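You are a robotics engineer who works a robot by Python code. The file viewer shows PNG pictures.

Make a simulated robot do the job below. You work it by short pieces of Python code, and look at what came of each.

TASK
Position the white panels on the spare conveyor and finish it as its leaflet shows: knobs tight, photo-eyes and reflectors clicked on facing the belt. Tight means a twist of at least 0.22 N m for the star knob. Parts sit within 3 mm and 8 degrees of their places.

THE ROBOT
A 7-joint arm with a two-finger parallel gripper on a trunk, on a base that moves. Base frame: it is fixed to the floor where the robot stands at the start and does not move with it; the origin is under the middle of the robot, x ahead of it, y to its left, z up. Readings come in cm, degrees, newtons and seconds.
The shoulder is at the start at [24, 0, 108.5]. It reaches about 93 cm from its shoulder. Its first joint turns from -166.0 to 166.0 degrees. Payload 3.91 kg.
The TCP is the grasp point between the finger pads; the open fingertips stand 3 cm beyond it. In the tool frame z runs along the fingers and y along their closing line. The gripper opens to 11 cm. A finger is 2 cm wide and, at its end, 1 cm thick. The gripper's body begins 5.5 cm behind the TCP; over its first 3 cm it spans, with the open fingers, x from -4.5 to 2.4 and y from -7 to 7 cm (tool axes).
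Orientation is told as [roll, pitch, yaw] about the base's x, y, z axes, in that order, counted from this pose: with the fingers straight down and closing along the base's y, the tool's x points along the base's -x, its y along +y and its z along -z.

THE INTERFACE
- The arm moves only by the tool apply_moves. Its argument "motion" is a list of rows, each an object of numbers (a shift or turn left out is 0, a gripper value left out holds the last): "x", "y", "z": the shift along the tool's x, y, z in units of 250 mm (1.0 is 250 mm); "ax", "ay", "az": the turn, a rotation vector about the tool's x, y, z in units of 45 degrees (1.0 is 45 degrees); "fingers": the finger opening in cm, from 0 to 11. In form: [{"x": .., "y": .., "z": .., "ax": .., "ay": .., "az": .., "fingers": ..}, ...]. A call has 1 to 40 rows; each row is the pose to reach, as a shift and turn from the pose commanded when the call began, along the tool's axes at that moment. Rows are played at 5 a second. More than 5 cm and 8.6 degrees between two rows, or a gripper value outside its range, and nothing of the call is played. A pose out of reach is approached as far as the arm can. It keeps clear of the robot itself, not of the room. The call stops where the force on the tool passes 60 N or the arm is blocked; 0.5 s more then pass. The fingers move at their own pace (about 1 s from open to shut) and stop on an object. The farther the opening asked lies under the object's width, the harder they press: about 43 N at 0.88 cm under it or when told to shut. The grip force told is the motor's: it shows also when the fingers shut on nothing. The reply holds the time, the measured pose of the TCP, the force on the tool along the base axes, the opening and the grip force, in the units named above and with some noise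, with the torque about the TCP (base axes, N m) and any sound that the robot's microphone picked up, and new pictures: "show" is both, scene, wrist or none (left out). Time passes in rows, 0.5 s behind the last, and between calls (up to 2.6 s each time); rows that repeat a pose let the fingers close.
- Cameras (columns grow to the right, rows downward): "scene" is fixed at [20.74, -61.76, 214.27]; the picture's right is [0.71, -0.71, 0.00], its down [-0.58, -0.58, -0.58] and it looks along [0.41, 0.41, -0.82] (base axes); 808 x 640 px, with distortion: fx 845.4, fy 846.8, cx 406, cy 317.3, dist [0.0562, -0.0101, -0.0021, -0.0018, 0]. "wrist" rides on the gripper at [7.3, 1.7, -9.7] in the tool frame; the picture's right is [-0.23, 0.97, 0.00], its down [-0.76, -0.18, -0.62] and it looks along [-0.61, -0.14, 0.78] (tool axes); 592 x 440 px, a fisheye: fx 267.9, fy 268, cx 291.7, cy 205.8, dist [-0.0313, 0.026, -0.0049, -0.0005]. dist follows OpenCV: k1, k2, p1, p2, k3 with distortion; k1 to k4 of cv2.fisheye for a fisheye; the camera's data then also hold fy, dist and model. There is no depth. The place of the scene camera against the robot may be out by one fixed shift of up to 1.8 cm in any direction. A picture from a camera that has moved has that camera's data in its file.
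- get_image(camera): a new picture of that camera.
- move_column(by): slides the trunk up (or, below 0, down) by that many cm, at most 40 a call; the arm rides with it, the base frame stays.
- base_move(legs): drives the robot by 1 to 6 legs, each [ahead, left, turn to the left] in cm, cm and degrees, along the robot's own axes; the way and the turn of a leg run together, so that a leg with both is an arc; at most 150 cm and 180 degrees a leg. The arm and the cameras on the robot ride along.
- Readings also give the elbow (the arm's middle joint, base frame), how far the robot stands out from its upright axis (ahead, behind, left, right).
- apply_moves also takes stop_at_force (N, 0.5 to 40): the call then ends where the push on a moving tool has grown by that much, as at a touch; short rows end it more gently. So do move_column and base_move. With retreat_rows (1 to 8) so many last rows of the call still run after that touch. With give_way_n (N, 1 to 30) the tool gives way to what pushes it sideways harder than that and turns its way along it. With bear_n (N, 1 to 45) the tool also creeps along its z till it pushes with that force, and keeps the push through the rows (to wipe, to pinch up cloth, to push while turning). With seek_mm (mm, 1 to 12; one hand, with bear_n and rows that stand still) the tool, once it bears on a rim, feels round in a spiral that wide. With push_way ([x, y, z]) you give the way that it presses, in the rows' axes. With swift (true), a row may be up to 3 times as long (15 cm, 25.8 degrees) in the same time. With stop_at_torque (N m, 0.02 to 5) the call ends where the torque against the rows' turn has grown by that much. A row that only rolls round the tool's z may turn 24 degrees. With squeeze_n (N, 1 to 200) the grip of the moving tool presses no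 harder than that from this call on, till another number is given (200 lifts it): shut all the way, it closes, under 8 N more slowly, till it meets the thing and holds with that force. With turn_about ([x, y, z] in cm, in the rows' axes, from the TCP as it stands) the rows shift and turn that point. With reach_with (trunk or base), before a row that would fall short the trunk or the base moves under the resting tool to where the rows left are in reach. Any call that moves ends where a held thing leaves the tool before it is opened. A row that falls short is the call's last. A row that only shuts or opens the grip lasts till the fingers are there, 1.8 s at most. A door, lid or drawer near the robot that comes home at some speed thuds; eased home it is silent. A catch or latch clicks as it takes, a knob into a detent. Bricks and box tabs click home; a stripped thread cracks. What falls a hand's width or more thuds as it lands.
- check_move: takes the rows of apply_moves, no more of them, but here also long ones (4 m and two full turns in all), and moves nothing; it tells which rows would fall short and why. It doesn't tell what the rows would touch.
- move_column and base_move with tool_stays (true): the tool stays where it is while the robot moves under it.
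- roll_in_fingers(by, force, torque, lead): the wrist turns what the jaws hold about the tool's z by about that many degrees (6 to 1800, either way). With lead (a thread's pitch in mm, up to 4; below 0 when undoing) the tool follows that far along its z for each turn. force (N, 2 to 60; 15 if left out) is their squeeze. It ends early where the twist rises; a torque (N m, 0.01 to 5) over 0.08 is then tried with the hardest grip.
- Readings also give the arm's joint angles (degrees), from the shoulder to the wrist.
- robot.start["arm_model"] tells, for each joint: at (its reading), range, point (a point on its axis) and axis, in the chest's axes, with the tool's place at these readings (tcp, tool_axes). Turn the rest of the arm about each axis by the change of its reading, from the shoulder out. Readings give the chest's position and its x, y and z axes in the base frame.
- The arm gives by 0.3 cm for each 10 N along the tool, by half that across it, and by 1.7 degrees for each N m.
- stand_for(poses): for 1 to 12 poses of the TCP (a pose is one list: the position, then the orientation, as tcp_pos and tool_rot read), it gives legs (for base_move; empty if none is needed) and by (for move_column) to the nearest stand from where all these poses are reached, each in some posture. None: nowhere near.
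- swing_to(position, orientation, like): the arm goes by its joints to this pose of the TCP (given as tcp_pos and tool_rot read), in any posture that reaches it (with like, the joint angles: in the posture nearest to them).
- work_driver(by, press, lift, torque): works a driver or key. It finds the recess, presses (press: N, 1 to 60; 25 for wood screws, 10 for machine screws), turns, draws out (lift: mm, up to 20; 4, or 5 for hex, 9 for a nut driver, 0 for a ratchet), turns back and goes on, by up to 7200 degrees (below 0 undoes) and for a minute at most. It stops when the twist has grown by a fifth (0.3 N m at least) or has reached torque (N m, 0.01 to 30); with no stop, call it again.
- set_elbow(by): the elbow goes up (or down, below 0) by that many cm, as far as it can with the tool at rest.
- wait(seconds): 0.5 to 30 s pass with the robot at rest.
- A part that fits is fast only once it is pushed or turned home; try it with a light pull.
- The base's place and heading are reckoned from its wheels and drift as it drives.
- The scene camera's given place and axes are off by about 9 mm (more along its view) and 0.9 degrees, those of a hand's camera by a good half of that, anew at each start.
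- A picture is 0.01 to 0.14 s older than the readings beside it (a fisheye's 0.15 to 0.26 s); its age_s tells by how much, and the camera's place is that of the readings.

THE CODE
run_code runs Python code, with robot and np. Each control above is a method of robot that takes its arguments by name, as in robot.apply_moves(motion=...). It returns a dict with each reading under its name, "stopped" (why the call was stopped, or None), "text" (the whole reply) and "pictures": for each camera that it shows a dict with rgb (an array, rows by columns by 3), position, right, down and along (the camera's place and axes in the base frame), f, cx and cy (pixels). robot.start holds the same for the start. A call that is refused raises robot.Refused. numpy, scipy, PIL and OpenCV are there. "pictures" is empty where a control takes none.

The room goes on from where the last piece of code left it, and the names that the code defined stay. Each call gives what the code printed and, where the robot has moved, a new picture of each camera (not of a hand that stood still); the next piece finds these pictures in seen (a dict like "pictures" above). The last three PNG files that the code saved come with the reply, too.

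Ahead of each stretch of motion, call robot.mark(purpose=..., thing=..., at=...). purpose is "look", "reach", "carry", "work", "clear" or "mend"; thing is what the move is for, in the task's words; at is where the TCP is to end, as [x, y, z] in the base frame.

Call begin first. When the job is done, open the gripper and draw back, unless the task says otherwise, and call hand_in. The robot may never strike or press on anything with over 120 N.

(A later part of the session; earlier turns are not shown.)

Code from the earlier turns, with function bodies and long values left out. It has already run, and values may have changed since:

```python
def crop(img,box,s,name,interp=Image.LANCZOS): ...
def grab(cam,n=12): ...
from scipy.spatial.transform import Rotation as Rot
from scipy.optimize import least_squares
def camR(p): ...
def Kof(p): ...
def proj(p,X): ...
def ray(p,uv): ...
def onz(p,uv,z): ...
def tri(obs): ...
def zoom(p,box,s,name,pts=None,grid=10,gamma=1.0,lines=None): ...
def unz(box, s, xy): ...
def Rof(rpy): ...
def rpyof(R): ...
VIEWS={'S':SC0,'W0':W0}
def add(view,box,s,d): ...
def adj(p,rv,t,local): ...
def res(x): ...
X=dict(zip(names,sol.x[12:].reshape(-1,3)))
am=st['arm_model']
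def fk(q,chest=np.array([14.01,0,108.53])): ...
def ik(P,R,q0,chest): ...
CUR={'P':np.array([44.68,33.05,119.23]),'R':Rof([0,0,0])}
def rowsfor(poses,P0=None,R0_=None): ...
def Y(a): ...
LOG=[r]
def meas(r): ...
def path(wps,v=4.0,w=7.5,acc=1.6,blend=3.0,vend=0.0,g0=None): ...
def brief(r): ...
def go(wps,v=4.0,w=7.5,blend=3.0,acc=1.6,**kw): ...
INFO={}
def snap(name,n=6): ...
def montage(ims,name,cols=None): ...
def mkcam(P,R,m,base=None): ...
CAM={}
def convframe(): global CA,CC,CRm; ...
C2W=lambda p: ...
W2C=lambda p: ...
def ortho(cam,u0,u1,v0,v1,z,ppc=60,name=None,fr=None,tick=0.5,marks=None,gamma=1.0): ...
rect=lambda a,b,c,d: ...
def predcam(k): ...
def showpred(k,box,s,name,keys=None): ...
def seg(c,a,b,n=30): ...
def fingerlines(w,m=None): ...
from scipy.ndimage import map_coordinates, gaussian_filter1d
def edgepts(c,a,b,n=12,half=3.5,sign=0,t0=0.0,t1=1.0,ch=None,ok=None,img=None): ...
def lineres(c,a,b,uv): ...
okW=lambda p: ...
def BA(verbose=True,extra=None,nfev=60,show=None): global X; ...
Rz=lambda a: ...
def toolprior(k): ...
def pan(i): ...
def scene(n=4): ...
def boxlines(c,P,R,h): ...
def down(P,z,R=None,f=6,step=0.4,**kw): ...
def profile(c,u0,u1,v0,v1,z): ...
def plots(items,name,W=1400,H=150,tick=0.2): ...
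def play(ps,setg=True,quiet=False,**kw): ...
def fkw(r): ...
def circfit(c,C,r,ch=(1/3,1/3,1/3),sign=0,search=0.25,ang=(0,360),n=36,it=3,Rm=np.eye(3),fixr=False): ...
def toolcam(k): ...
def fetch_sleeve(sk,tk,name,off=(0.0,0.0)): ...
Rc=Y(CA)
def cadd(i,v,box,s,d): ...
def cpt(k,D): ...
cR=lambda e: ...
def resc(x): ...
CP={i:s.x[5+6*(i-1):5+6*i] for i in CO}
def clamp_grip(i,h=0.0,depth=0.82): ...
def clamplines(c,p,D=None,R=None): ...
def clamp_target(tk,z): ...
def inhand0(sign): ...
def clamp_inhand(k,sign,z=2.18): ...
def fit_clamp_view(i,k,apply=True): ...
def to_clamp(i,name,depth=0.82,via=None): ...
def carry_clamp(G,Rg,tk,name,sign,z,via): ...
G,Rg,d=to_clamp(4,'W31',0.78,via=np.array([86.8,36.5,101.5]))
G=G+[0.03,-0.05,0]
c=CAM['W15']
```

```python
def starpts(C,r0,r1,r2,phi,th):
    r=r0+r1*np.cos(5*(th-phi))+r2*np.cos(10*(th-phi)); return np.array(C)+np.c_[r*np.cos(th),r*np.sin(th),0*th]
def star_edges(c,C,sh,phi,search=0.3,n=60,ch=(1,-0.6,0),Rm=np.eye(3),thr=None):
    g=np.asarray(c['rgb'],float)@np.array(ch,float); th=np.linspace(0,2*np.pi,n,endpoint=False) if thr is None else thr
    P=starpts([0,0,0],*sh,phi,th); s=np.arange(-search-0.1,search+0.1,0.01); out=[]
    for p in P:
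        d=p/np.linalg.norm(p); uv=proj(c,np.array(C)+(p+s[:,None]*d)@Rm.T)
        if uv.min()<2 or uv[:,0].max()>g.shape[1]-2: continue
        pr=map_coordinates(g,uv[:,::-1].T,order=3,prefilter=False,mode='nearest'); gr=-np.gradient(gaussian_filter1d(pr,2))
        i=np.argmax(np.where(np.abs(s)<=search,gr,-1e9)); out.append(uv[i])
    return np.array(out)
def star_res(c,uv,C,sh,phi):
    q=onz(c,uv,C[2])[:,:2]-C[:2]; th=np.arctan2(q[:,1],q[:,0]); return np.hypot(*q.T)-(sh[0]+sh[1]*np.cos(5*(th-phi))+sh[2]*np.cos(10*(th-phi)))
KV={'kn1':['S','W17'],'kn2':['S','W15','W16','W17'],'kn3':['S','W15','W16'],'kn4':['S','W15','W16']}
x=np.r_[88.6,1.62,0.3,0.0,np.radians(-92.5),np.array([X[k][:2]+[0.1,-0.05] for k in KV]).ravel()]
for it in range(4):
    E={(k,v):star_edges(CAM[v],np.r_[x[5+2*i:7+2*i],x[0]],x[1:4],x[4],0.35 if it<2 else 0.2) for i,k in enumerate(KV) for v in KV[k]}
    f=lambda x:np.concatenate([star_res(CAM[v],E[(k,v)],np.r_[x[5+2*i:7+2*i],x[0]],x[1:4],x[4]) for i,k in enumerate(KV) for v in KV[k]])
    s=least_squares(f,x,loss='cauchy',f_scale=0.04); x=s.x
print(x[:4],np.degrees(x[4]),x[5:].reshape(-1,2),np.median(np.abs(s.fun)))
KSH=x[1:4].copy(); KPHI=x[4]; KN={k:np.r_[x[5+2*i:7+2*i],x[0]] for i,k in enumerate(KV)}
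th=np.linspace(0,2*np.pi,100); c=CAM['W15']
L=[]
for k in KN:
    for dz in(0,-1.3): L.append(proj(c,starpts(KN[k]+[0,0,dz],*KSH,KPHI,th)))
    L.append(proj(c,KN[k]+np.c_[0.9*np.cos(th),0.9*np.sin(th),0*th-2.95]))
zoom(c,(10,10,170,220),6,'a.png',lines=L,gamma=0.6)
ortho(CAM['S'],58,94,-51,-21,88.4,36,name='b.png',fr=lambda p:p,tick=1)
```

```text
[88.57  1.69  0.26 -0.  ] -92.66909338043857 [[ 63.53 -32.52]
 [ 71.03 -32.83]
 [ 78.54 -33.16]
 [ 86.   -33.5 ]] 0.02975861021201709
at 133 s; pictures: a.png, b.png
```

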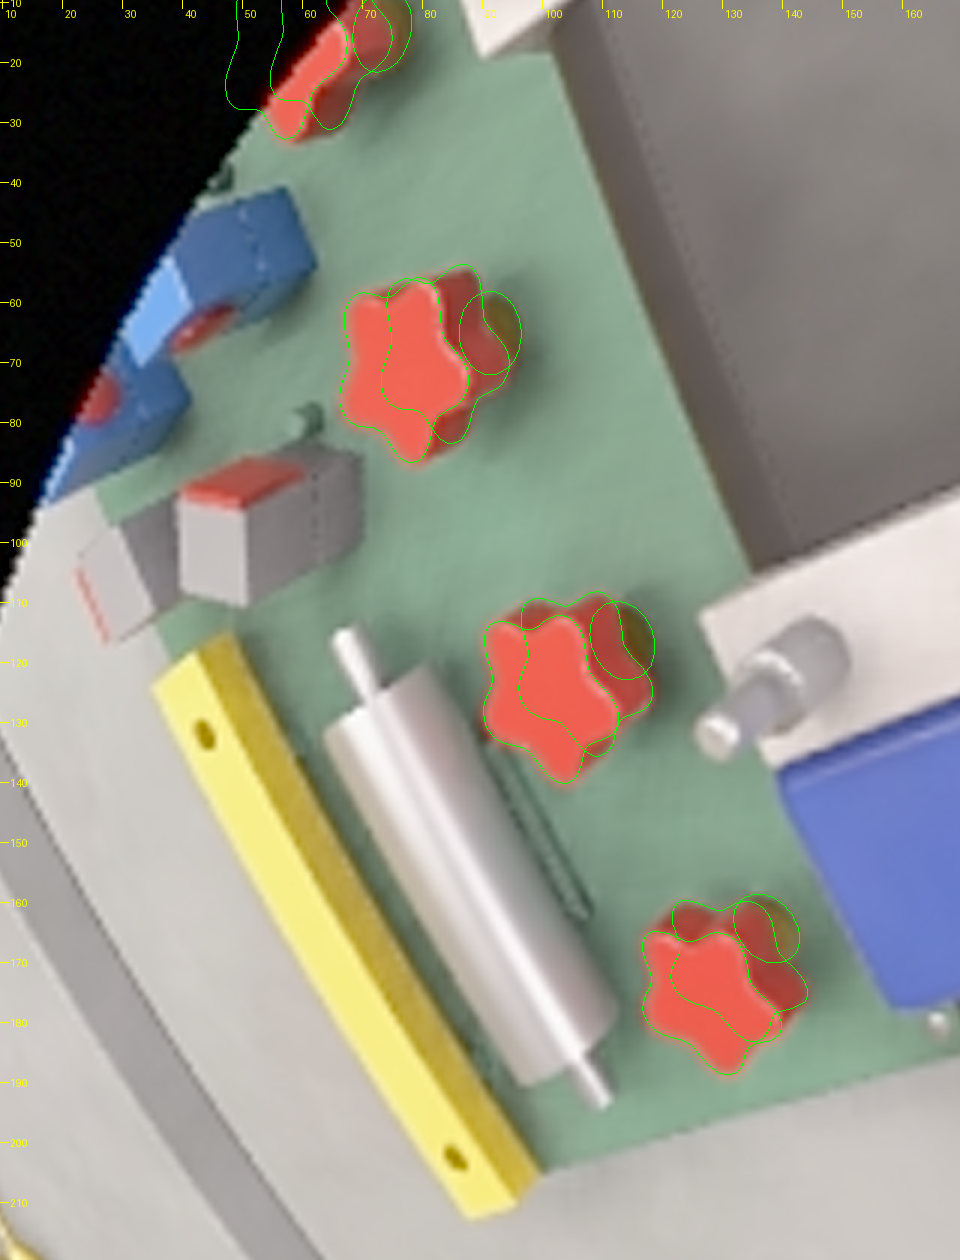

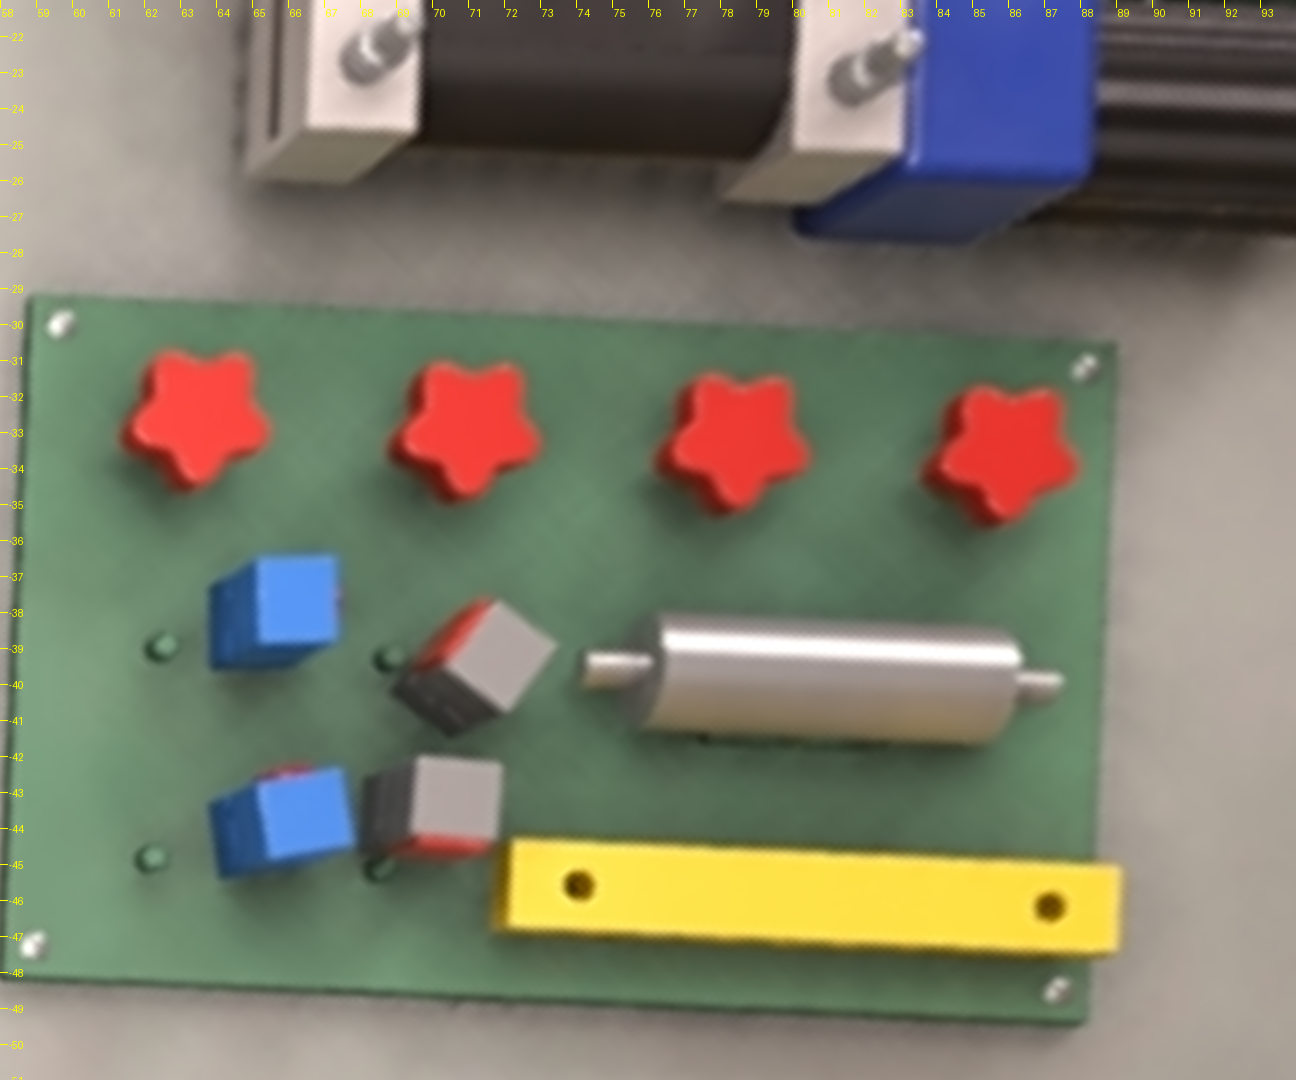

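```python
P,R=CUR['P'].copy(),CUR['R']
robot.mark(purpose='clear',thing='black clamp',at=[P[0],P[1],102.8])
play([(P,R,8.3)])
K=KN['kn4']; Rk=Y(-92.6)
robot.mark(purpose='reach',thing='star knob',at=[round(K[0],1),round(K[1],1),89.8])
go([([P[0],P[1],102.8],R,8.3),([K[0]-0.3,K[1]+2,102],Rk,5.2),([K[0],K[1],94.5],Rk,5.2)],blend=4); snap('W34')
def star_fit(c,C,phi,Rm=np.eye(3),thr=None,search=0.3):
    C=np.array(C,float)
    for it in range(3):
        uv=star_edges(c,C,KSH,phi,search if it==0 else 0.15,thr=thr)
        s=least_squares(lambda x:star_res(c,uv,np.r_[x[:2],C[2]],KSH+[x[3],0,0],x[2]),np.r_[C[:2],phi,0],loss='cauchy',f_scale=0.03); C[:2]=s.x[:2]; phi=s.x[2]
    return C,phi,s.x[3],np.median(np.abs(s.fun))
c=predcam('W34'); o=star_fit(c,K,KPHI); print(o[0]-K,np.degrees(o[1]),o[2:],toolprior('W34')[0]-CUR['P'])
zoom(c,(100,40,420,260),4,'a.png',lines=[proj(c,starpts(KN[k],*KSH,KPHI,th)) for k in KN])
```

```text
t 133.8 tcp [83.43, -11.1, 98.97] rot [-0.1, 0.1, -92.6] F [0.0, -0.4, -0.3] M [0.01, -0.04, -0.02] w 8.28 ff 0.0 q [-39.4, 98.9, 82.4, 102.9, -100.5, -95.4, 27.8] elb [64.84, 19.95, 115.2] col [-61.0, 7.3] STOP None | mean force: [-0.95, 1.56, 1.37] | joints allow a turn about the tool's z of: [140.0, -200.0]
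   read-cmd [-0.06 -0.03  0.29] fk-cmd [ 0.01 -0.03  0.06] rot [ 0.1   0.1  -0.11] [ 0.02  0.11 -0.02]
t 136.6 tcp [85.94, -33.52, 94.48] rot [-0.2, 0.0, -92.6] F [-0.1, 0.2, -0.3] M [0.01, -0.02, 0.03] w 5.17 ff 0.0 q [-5.0, 96.4, 90.2, 76.4, -96.4, -91.3, 21.0] elb [71.49, -0.53, 113.81] col [-61.0, 7.3] STOP None | joints allow a turn about the tool's z of: [150.0, -190.0]
   read-cmd [-0.06 -0.02 -0.02] fk-cmd [ 0.02 -0.03 -0.01] rot [ 0.01  0.2  -0.  ] [-0.06  0.12  0.02]
[ 0.01 -0.11  0.  ] -92.79950350640443 (np.float64(-0.015110903202592773), np.float64(0.023007514685209007)) [-0.02  0.01 -0.02]
at 137 s; pictures: scene, wrist, a.png
```

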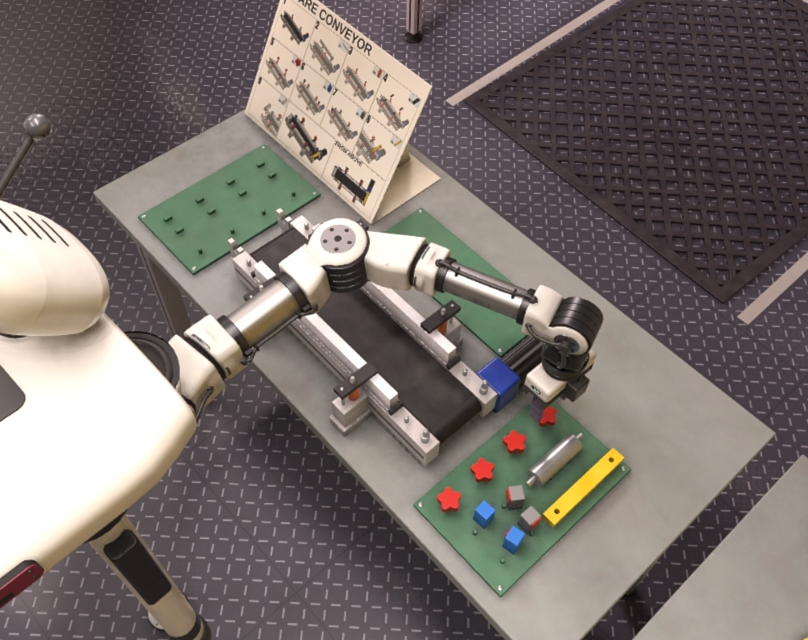

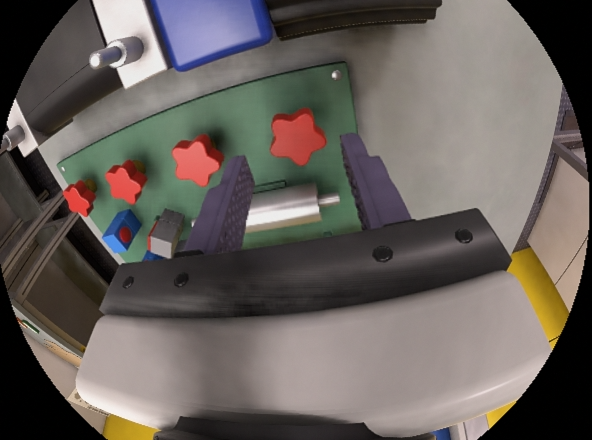

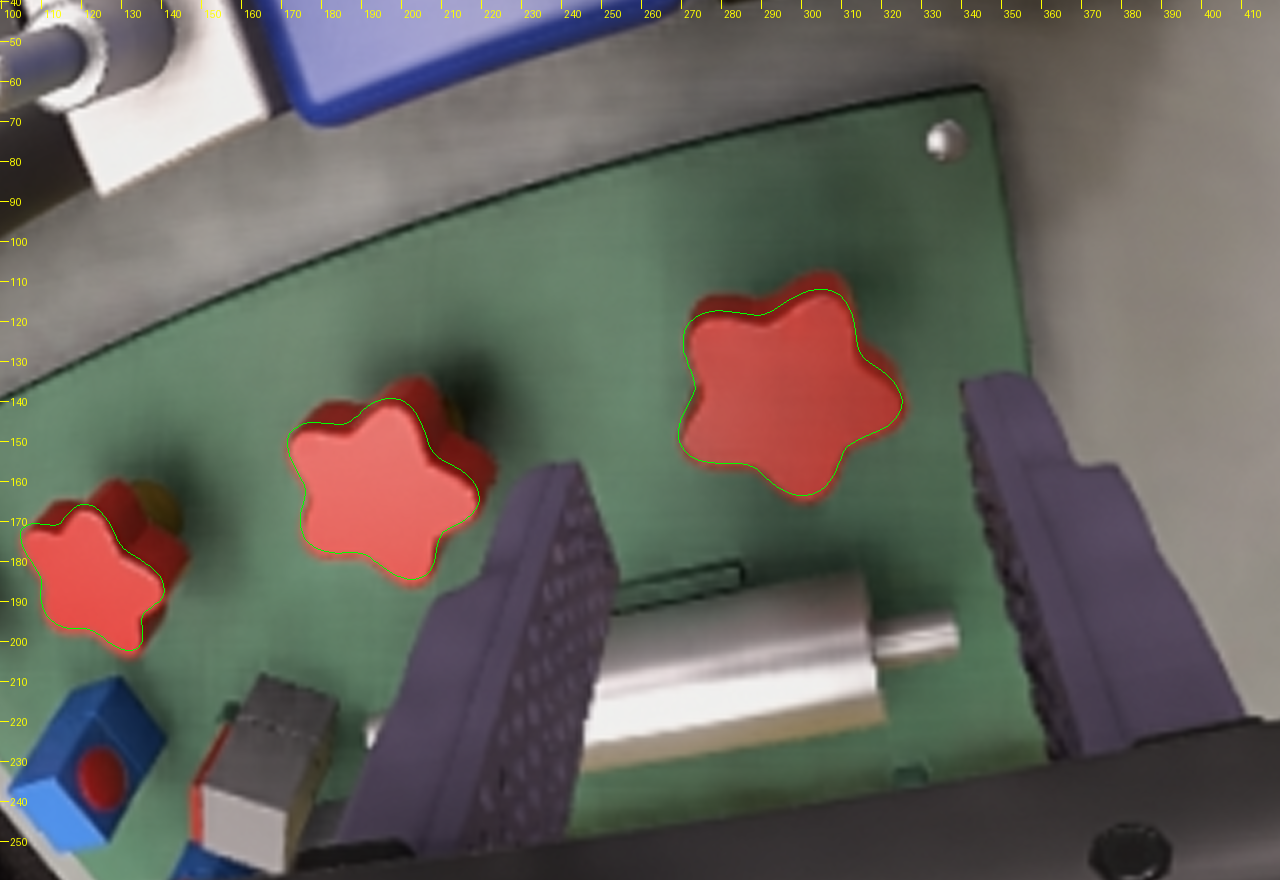

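```python
G=np.r_[K[:2]+[0.02,-0.07],89.77]
go([(G,Rk,5.0)],v=2.0)
r=play([(G,Rk,2.5)]); snap('W35g')
ct=toolcam('W35g')
def knob_inhand(k,z=1.2):
    ct=toolcam(k); th=np.radians(np.r_[np.arange(-60,61,4),np.arange(135,226,4)]); C=np.array([0,0,z]); phi=np.pi
    for it in range(3):
        uv=star_edges(ct,C,KSH,phi,0.3 if it==0 else 0.15,thr=th)
        s=least_squares(lambda x:star_res(ct,uv,np.r_[x[:2],z],KSH,x[2]),np.r_[C[:2],phi],loss='cauchy',f_scale=0.03); C[:2]=s.x[:2]; phi=s.x[2]
    print('knob in hand',C,np.degrees(phi),np.median(np.abs(s.fun))); return C,phi
C,phi=knob_inhand('W35g')
zoom(ct,(230,100,360,230),7,'a.png',lines=[proj(ct,starpts(C+[0,0,dz],*KSH,phi,th)) for dz in(0,1.3)])
```

```text
t 137.8 tcp [85.85, -33.56, 89.69] rot [-0.1, 0.0, -92.6] F [0.4, -0.8, -0.4] M [0.0, 0.0, 0.0] w 5.07 ff 0.0 q [-5.0, 92.2, 92.1, 76.8, -92.8, -88.5, 20.6] elb [71.55, -0.59, 110.96] col [-61.0, 7.3] STOP None | joints allow a turn about the tool's z of: [150.0, -190.0]
   read-cmd [-0.17  0.01 -0.08] fk-cmd [ 0.04 -0.   -0.04] rot [ 0.   0.1 -0. ] [-0.03  0.18  0.16]
t 138.6 tcp [85.85, -33.56, 89.7] rot [-0.1, 0.0, -92.6] F [-0.3, 0.0, -0.6] M [-0.01, -0.01, 0.01] w 3.67 ff 42.6 q [-5.0, 92.2, 92.1, 76.9, -92.8, -88.5, 20.7] elb [71.55, -0.59, 110.96] col [-61.0, 7.3] STOP None | mean force: [0.11, 0.09, 0.51] | joints allow a turn about the tool's z of: [150.0, -190.0]
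   read-cmd [-0.17  0.01 -0.07] fk-cmd [-0.02 -0.03 -0.04] rot [ 0.   0.1 -0. ] [-0.03  0.19 -0.04]
knob in hand [ 0.03 -0.02  1.2 ] 180.74002015748025 0.020298260872629204
at 139 s; pictures: scene, wrist, a.png
```

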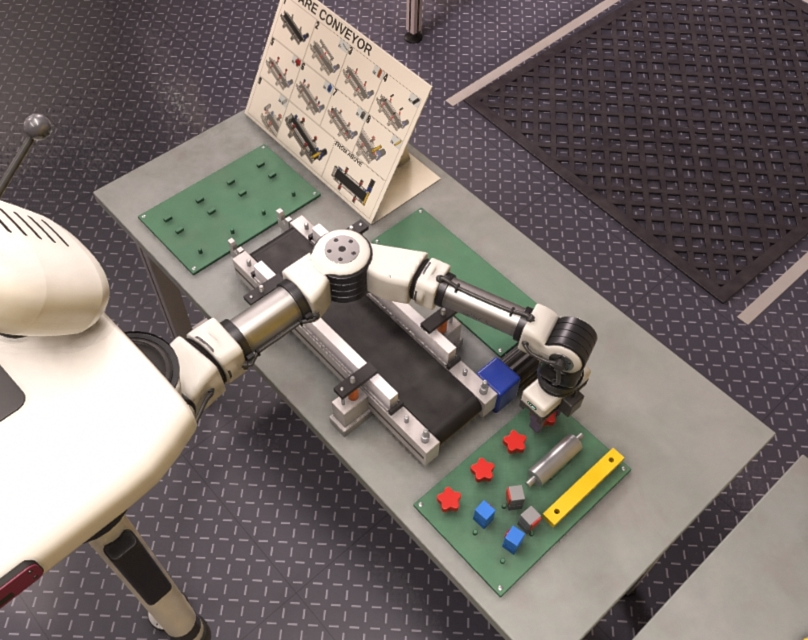

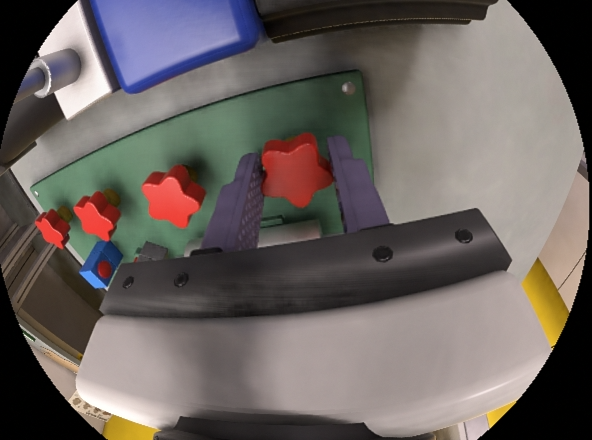

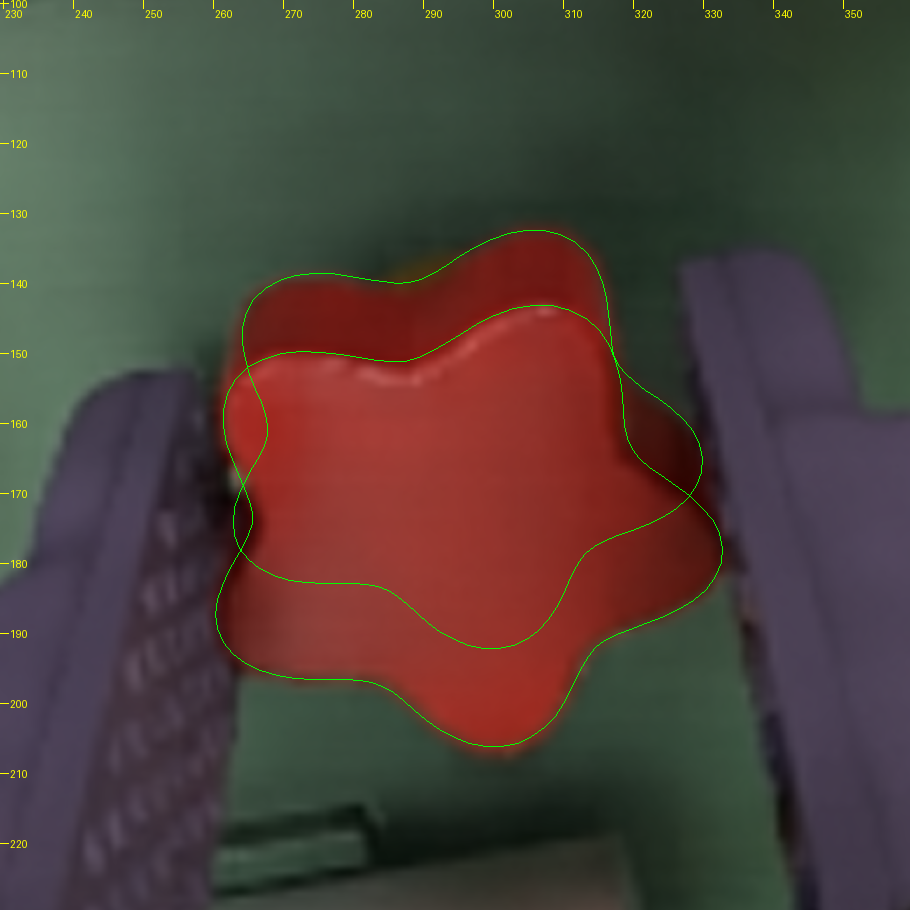

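```python
T=X['studFR']
robot.mark(purpose='carry',thing='star knob',at=[round(T[0],1),round(T[1],1),101.6])
go([([G[0],G[1],95],Rk),([G[0]-0.3,G[1]+3,103.5],Y(-65)),([T[0],T[1]-1.5,104],Y(CA-5)),([T[0]+0.05,T[1],102.7],Rc)],blend=4); snap('W35')
C,phi=knob_inhand('W35')
def placed_clamp(tk):
    s=1 if tk[4]=='N' else -1
    return np.r_[X[tk][:2],96.55,0,0,CA+(0 if s==1 else 180)]
c=predcam('W35'); ct=toolcam('W35'); print(toolprior('W35')[0],CUR['P'])
zoom(c,(220,60,380,230),7,'a.png',lines=clamplines(c,placed_clamp('studFR'))+[proj(ct,starpts(C+[0,0,dz],*KSH,phi,th)) for dz in(0,1.3)],pts=proj(c,list(X.values())),gamma=0.7)
zoom(c,(100,70,260,190),8,'b.png',pts=proj(c,list(X.values())))
```

```text
t 142.4 tcp [83.96, -11.07, 102.83] rot [0.1, -0.1, -2.5] F [0.6, 0.0, 0.7] M [-0.03, 0.01, 0.0] w 3.67 ff 43.2 q [-39.6, 107.7, 84.2, 99.9, -108.2, -92.5, -59.2] elb [63.67, 19.07, 120.51] col [-61.0, 7.3] STOP None | joints allow a turn about the tool's z of: [230.0, -120.0]
   read-cmd [-0.09 -0.12  0.13] fk-cmd [ 0.01 -0.03  0.19] rot [ 0.1  -0.1  -0.01] [ 0.16 -0.19 -0.02]
knob in hand [ 0.02 -0.02  1.2 ] 180.13517502337314 0.022158103879667546
[ 84.  -11.  102.8] [ 84.05 -10.95 102.7 ]
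at 142 s; pictures: scene, wrist, a.png, b.png
```

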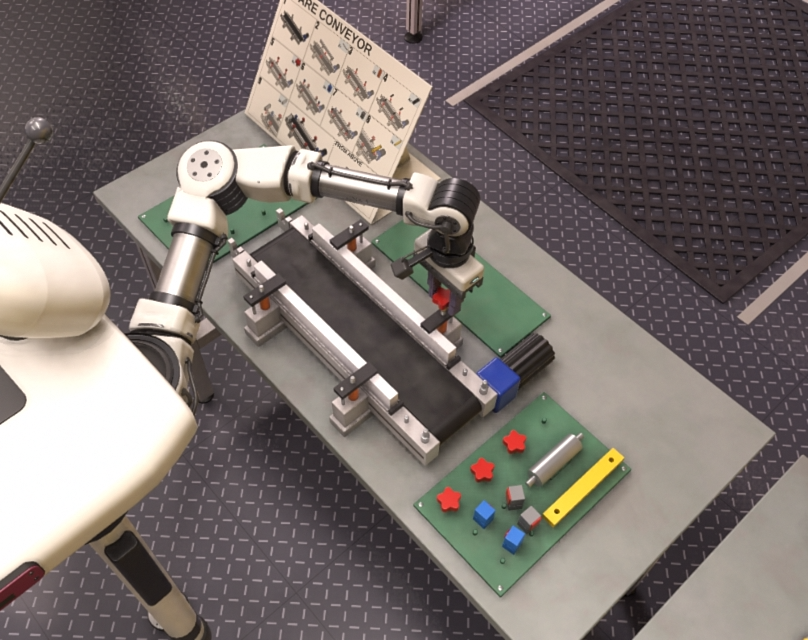

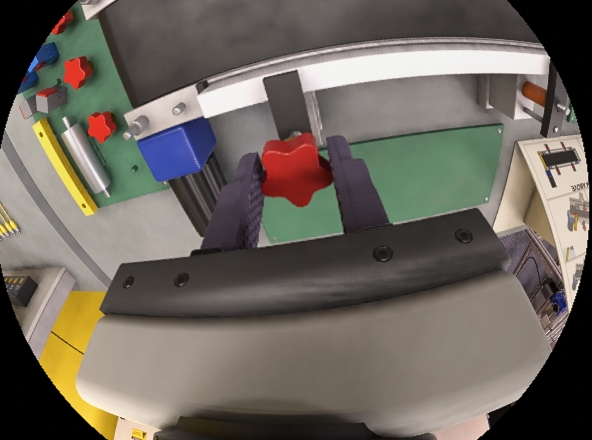

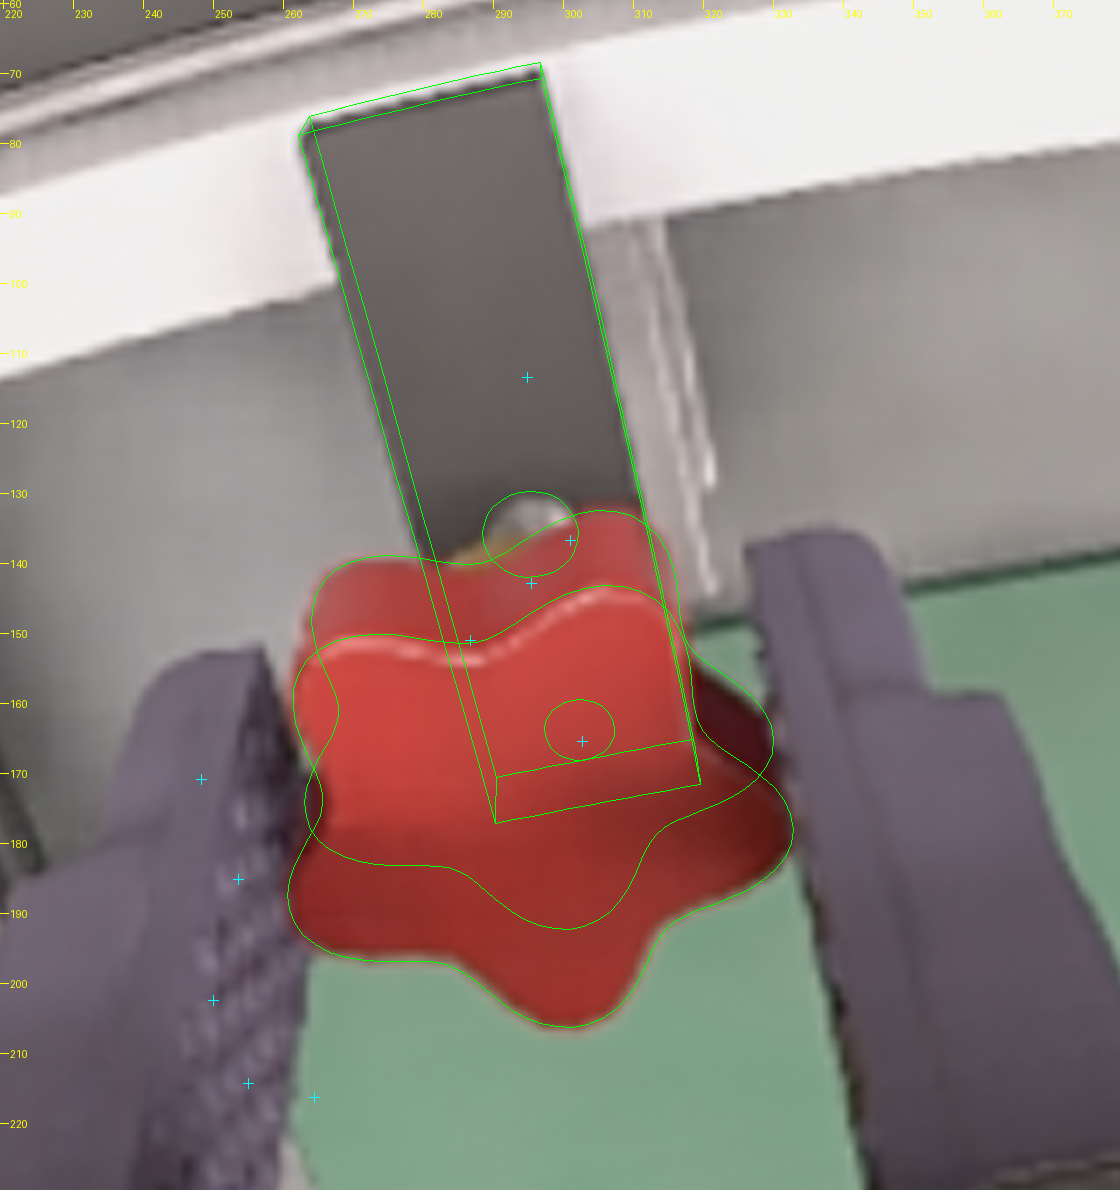

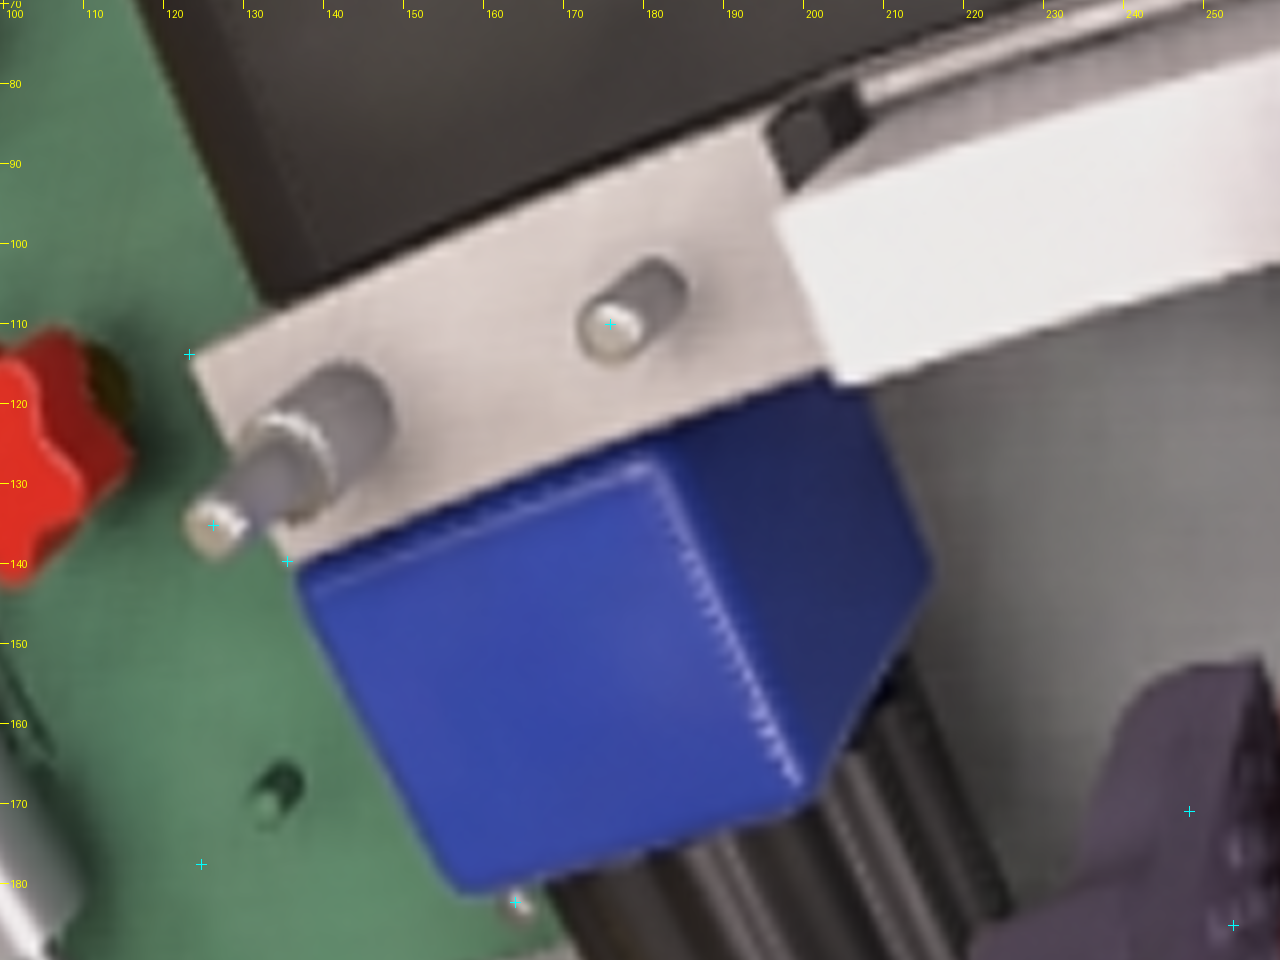

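```python
r=down(CUR['P'][:2]+[0.05,0.05],100.9,f=4,step=0.25)
snap('W36'); INFO['W36']['nocmd']=True
C,phi=knob_inhand('W36')
Sn=scene(); zoom(Sn,(410,270,480,345),10,'a.png')
```

```text
t 144.8 tcp [84.12, -10.94, 101.18] rot [0.0, -0.1, -2.5] F [0.4, -0.5, 0.7] M [-0.06, 0.0, 0.03] w 3.67 ff 42.7 q [-39.7, 106.7, 85.8, 100.7, -107.1, -90.9, -59.3] elb [64.21, 19.26, 120.11] col [-61.0, 7.2] STOP stopped in row 8: the force on the tool changed by as much as was asked; the commanded pose now lies on the row's line, as far along as the tool got | joints allow a turn about the tool's z of: [230.0, -120.0] | stopped in row 8: the force on the tool changed by as much as was asked; the commanded pose now lies on the row's line, as far along as the tool got
   read-cmd [ 0.02 -0.04 -0.03] fk-cmd [ 0.03 -0.03  0.04] rot [-0.   -0.1  -0.01] [ 0.03 -0.07 -0.08]
knob in hand [ 0.02 -0.02  1.2 ] 180.13805665398425 0.01904856199830418
at 145 s; pictures: scene, wrist, a.png
```

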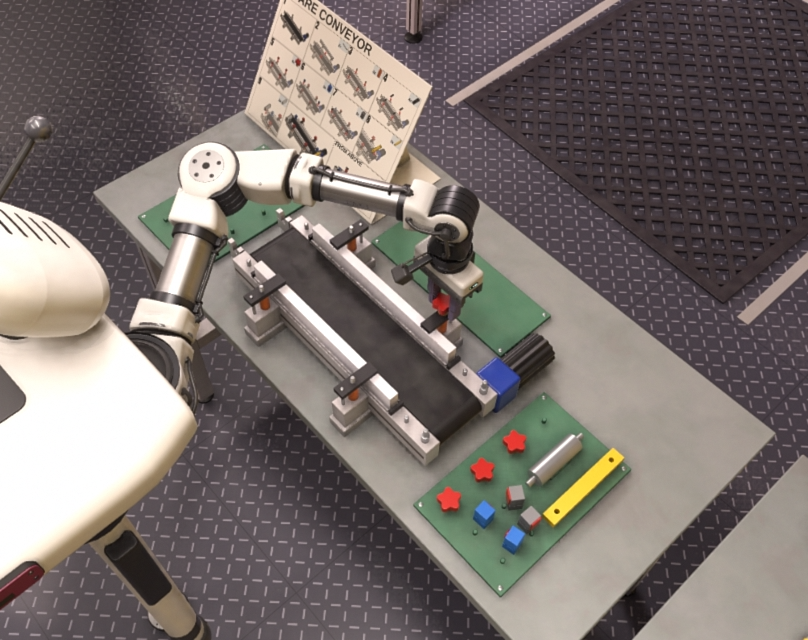

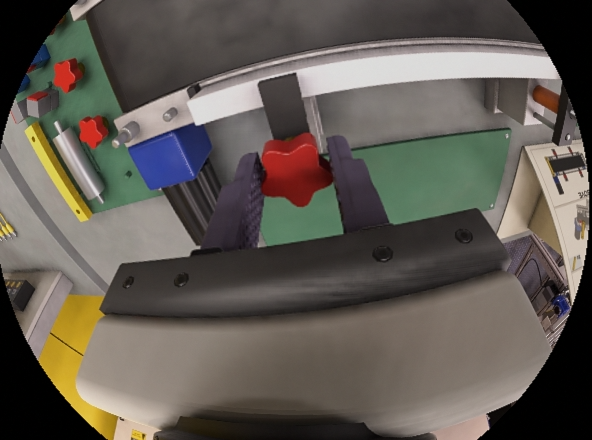

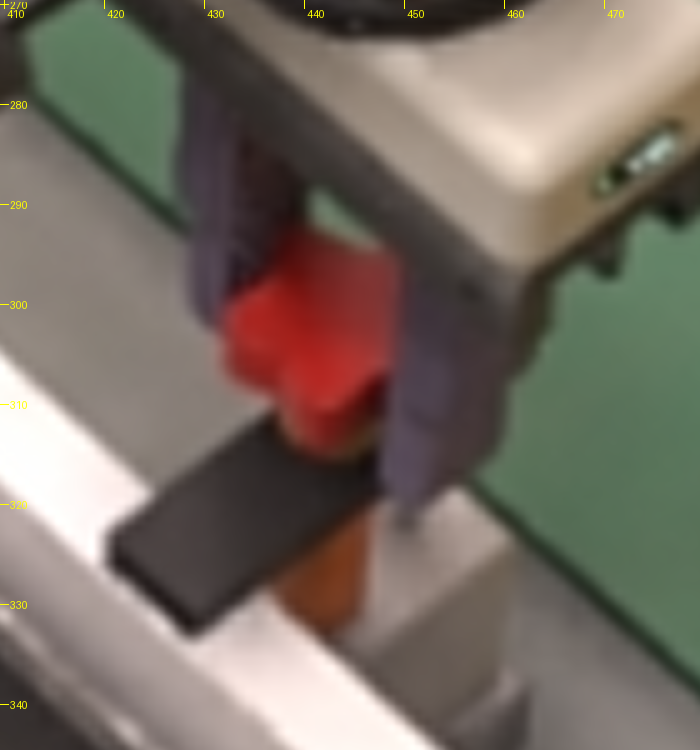

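```python
robot.mark(purpose='work',thing='star knob',at=[round(T[0],1),round(T[1],1),100.7])
def spin(deg,step=18,dz=0.0,g=None,**kw):
    """roll about the tool's z; + is clockwise from above"""
    n=max(1,int(np.ceil(abs(deg)/step))); rows=[]
    for i in range(1,n+1):
        row=dict(az=float(deg*i/n/45),z=float(dz*i/n/25))
        if g is not None: row['fingers']=float(g)
        rows.append(row)
    P0,Rr=CUR['P'].copy(),CUR['R'].copy()
    r=robot.apply_moves(motion=rows,**kw); LOG.append(r); brief(r)
    if g is not None: CUR['g']=g
    Pm,Rm=meas(r); Pf,Rf=fkw(r)
    if r['stopped']: CUR['R']=Y(rpyof(Rot.from_matrix([Rm,Rf]).mean().as_matrix())[2])
    else: CUR['R']=Rz(-deg)@Rr
    CUR['P']=np.r_[P0[:2],(Pm[2]+Pf[2])/2 if (r['stopped'] or kw.get('bear_n')) else P0[2]-dz]
    print('   fk',Pf,'CUR',CUR['P'],rpyof(CUR['R']))
    return r
r=spin(216,bear_n=5,stop_at_torque=0.15)
snap('W37'); INFO['W37']['nocmd']=True; C,phi=knob_inhand('W37'); print(toolprior('W37')[0],toolprior('W36')[0])
```

```text
t 147.7 tcp [83.95, -10.92, 101.16] rot [-0.1, -0.2, 141.6] F [-3.9, 0.6, 3.4] M [-0.01, -0.01, 0.06] w 3.67 ff 43.6 q [-36.2, 89.0, 71.4, 100.9, -92.7, -108.6, 153.3] elb [66.33, 18.74, 110.02] col [-61.0, 7.2] STOP None | joints allow a turn about the tool's z of: [10.0, -330.0]
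   fk [ 84.01 -10.91 101.11] CUR [ 84.1  -10.9  101.13] [  0.     0.   141.51]
knob in hand [-0.01  0.06  1.2 ] 174.8100113849041 0.0488703225636663
[ 83.98 -10.88 101.17] [ 84.1  -10.92 101.22]
at 148 s; pictures: scene, wrist
```

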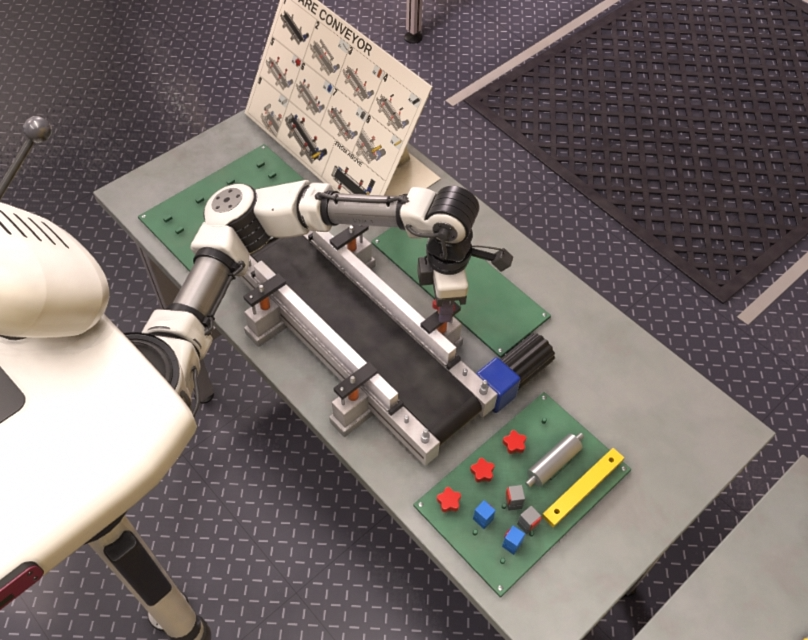

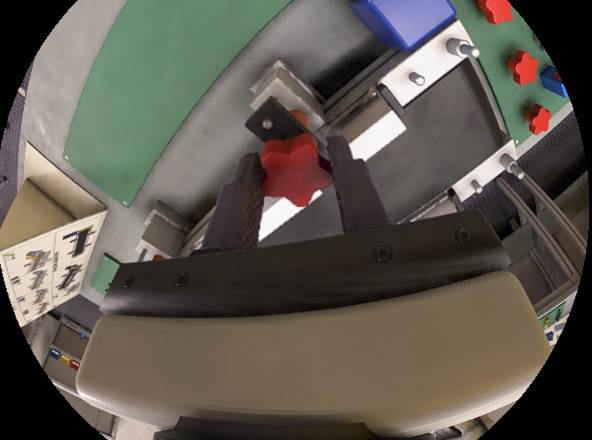

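```python
zoom(VIEWS['W37'],(220,60,380,230),6,'a.png',gamma=0.6)
Pn=np.array([84.03,-10.91,101.17])
r=play([(Pn,CUR['R'],4.7)])
r=spin(-216,step=24)
r=robot.roll_in_fingers(by=1800,force=15,torque=0.3,lead=1.25); LOG.append(r); print(r['text'])
```

```text
t 148.9 tcp [84.13, -10.92, 101.02] rot [-0.1, -0.1, 141.6] F [-0.6, 0.2, -0.2] M [0.01, -0.02, 0.0] w 4.66 ff 0.2 q [-36.6, 91.4, 72.6, 100.4, -94.7, -106.9, 153.6] elb [66.14, 18.5, 110.75] col [-61.0, 7.2] STOP None | joints allow a turn about the tool's z of: [10.0, -330.0]
   read-cmd [ 0.1  -0.01 -0.15] fk-cmd [ 0.09 -0.03 -0.23] rot [0.14 0.02 0.09] [0.04 0.05 0.05]
t 151.1 tcp [84.05, -10.94, 100.96] rot [0.1, -0.1, -2.3] F [-0.5, 0.0, -0.2] M [0.0, 0.01, -0.03] w 4.66 ff 0.1 q [-39.8, 108.8, 87.0, 100.5, -108.9, -89.6, -59.0] elb [63.76, 18.83, 120.82] col [-60.4, 7.9] STOP None | joints allow a turn about the tool's z of: [230.0, -120.0]
   fk [ 84.12 -10.89 100.89] CUR [ 84.03 -10.91 101.17] [ 0.    0.   -2.49]
time: 216.1
tcp_pos: [83.84, -11.01, 100.43]
tool_rot: [0.1, -0.4, 146.9]
force: [0.2, -0.2, 0.7]
mean force: [-0.04, 0.11, -0.42]
moment: [0.01, -0.04, 0.01]
grip_width: 5.72
finger_force: 0.0
joint angles: [-33.7, 82.8, 65.8, 100.7, -87.3, -115.2, 148.0]
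elbow: [66.77, 17.4, 106.11]
trunk travel left (down, up): [-60.4, 7.9]
robot x, y, heading: [11.19, 0.18, -0.2]
stands out: [80.4, 34.0, 34.0, 34.0]
chest position: [25.35, -0.06, 108.94]
chest axes: [[1.0, -0.0023, 0.0], [0.0023, 1.0, 0.0], [0.0, 0.0, 1.0]]
fingers rolled: 1110.0
strokes: 7
at 216 s; pictures: scene, wrist, a.png
```

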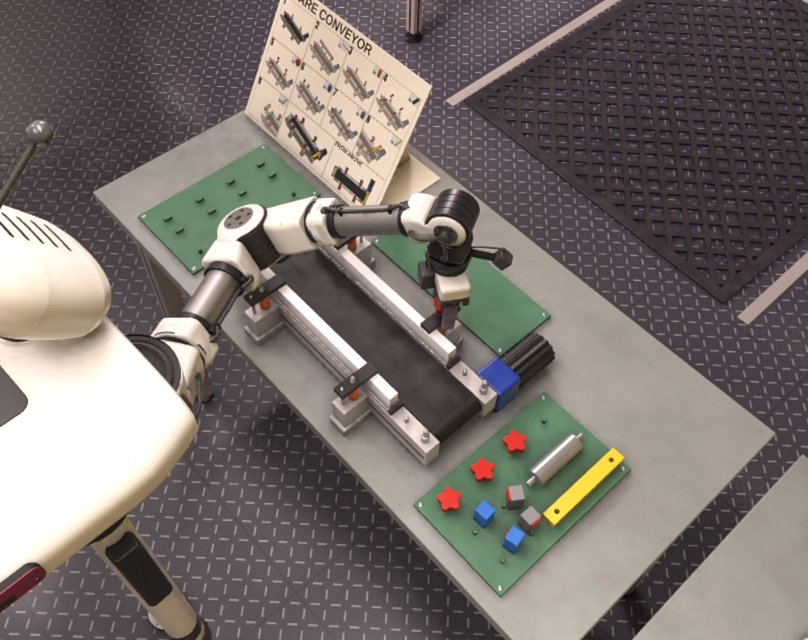

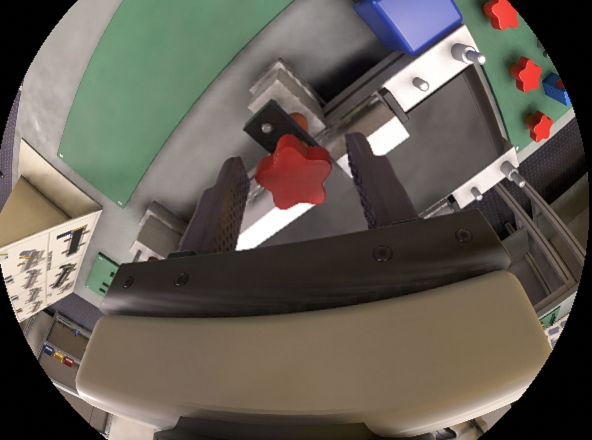

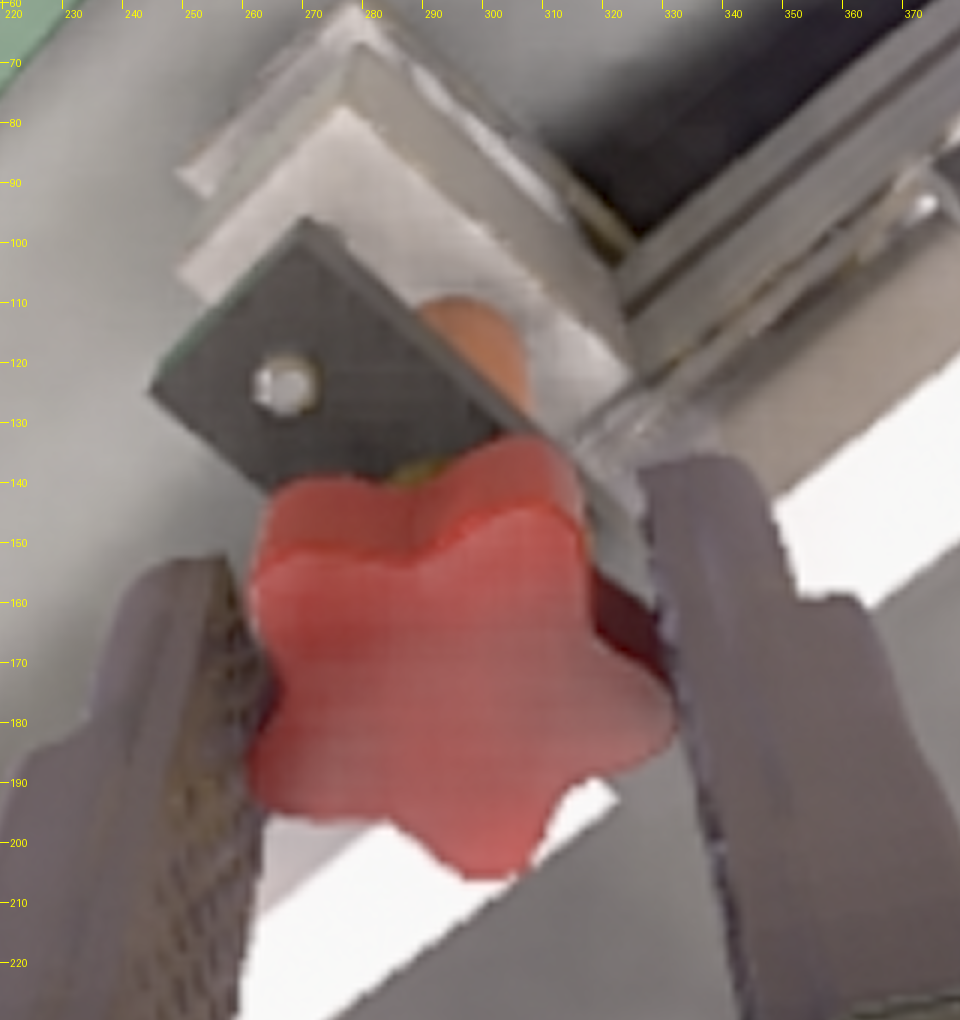

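```python
r=LOG[-1]; print(r['stopped'],fkw(r)[0],rpyof(fkw(r)[1]))
CUR['P']=np.array([84.03,-10.91,100.45]); CUR['R']=Y(146.9); CUR['g']=5.72
snap('W38'); INFO['W38']['nocmd']=True
c=predcam('W38'); print(toolprior('W38')[0],W2C(c['position']))
montage([zoom(VIEWS['W38'],(220,60,380,230),4.5,None,gamma=0.7,pts=proj(c,list(X.values())),lines=clamplines(c,placed_clamp('studFR'))),zoom(VIEWS['W38'],(350,0,530,130),4,None,pts=proj(c,list(X.values())))],'a.png')
Sn=scene(); E=np.array(r['elbow']); q=r['joint angles']
def axes(q):
    R=np.eye(3); A=[]
    for i in range(7):
        a=np.array(am['axis'][i]); a=a/np.linalg.norm(a); A.append(R@a); R=R@Rot.from_rotvec(a*np.radians(q[i]-am['at'][i])).as_matrix()
    return np.array(A)
ax=axes(q)[3]; print(ax)
zoom(Sn,(150,170,350,360),6,'b.png',pts=proj(Sn,[E+ax*t for t in range(-10,11,2)]))
```

```text
None [ 84.05 -10.94 100.43] [  0.15  -0.3  146.96]
[ 84.   -10.92 100.44] [ 15.23 -16.89 110.52]
[ 0.13 -0.4  -0.9 ]
at 216 s; pictures: a.png, b.png
```

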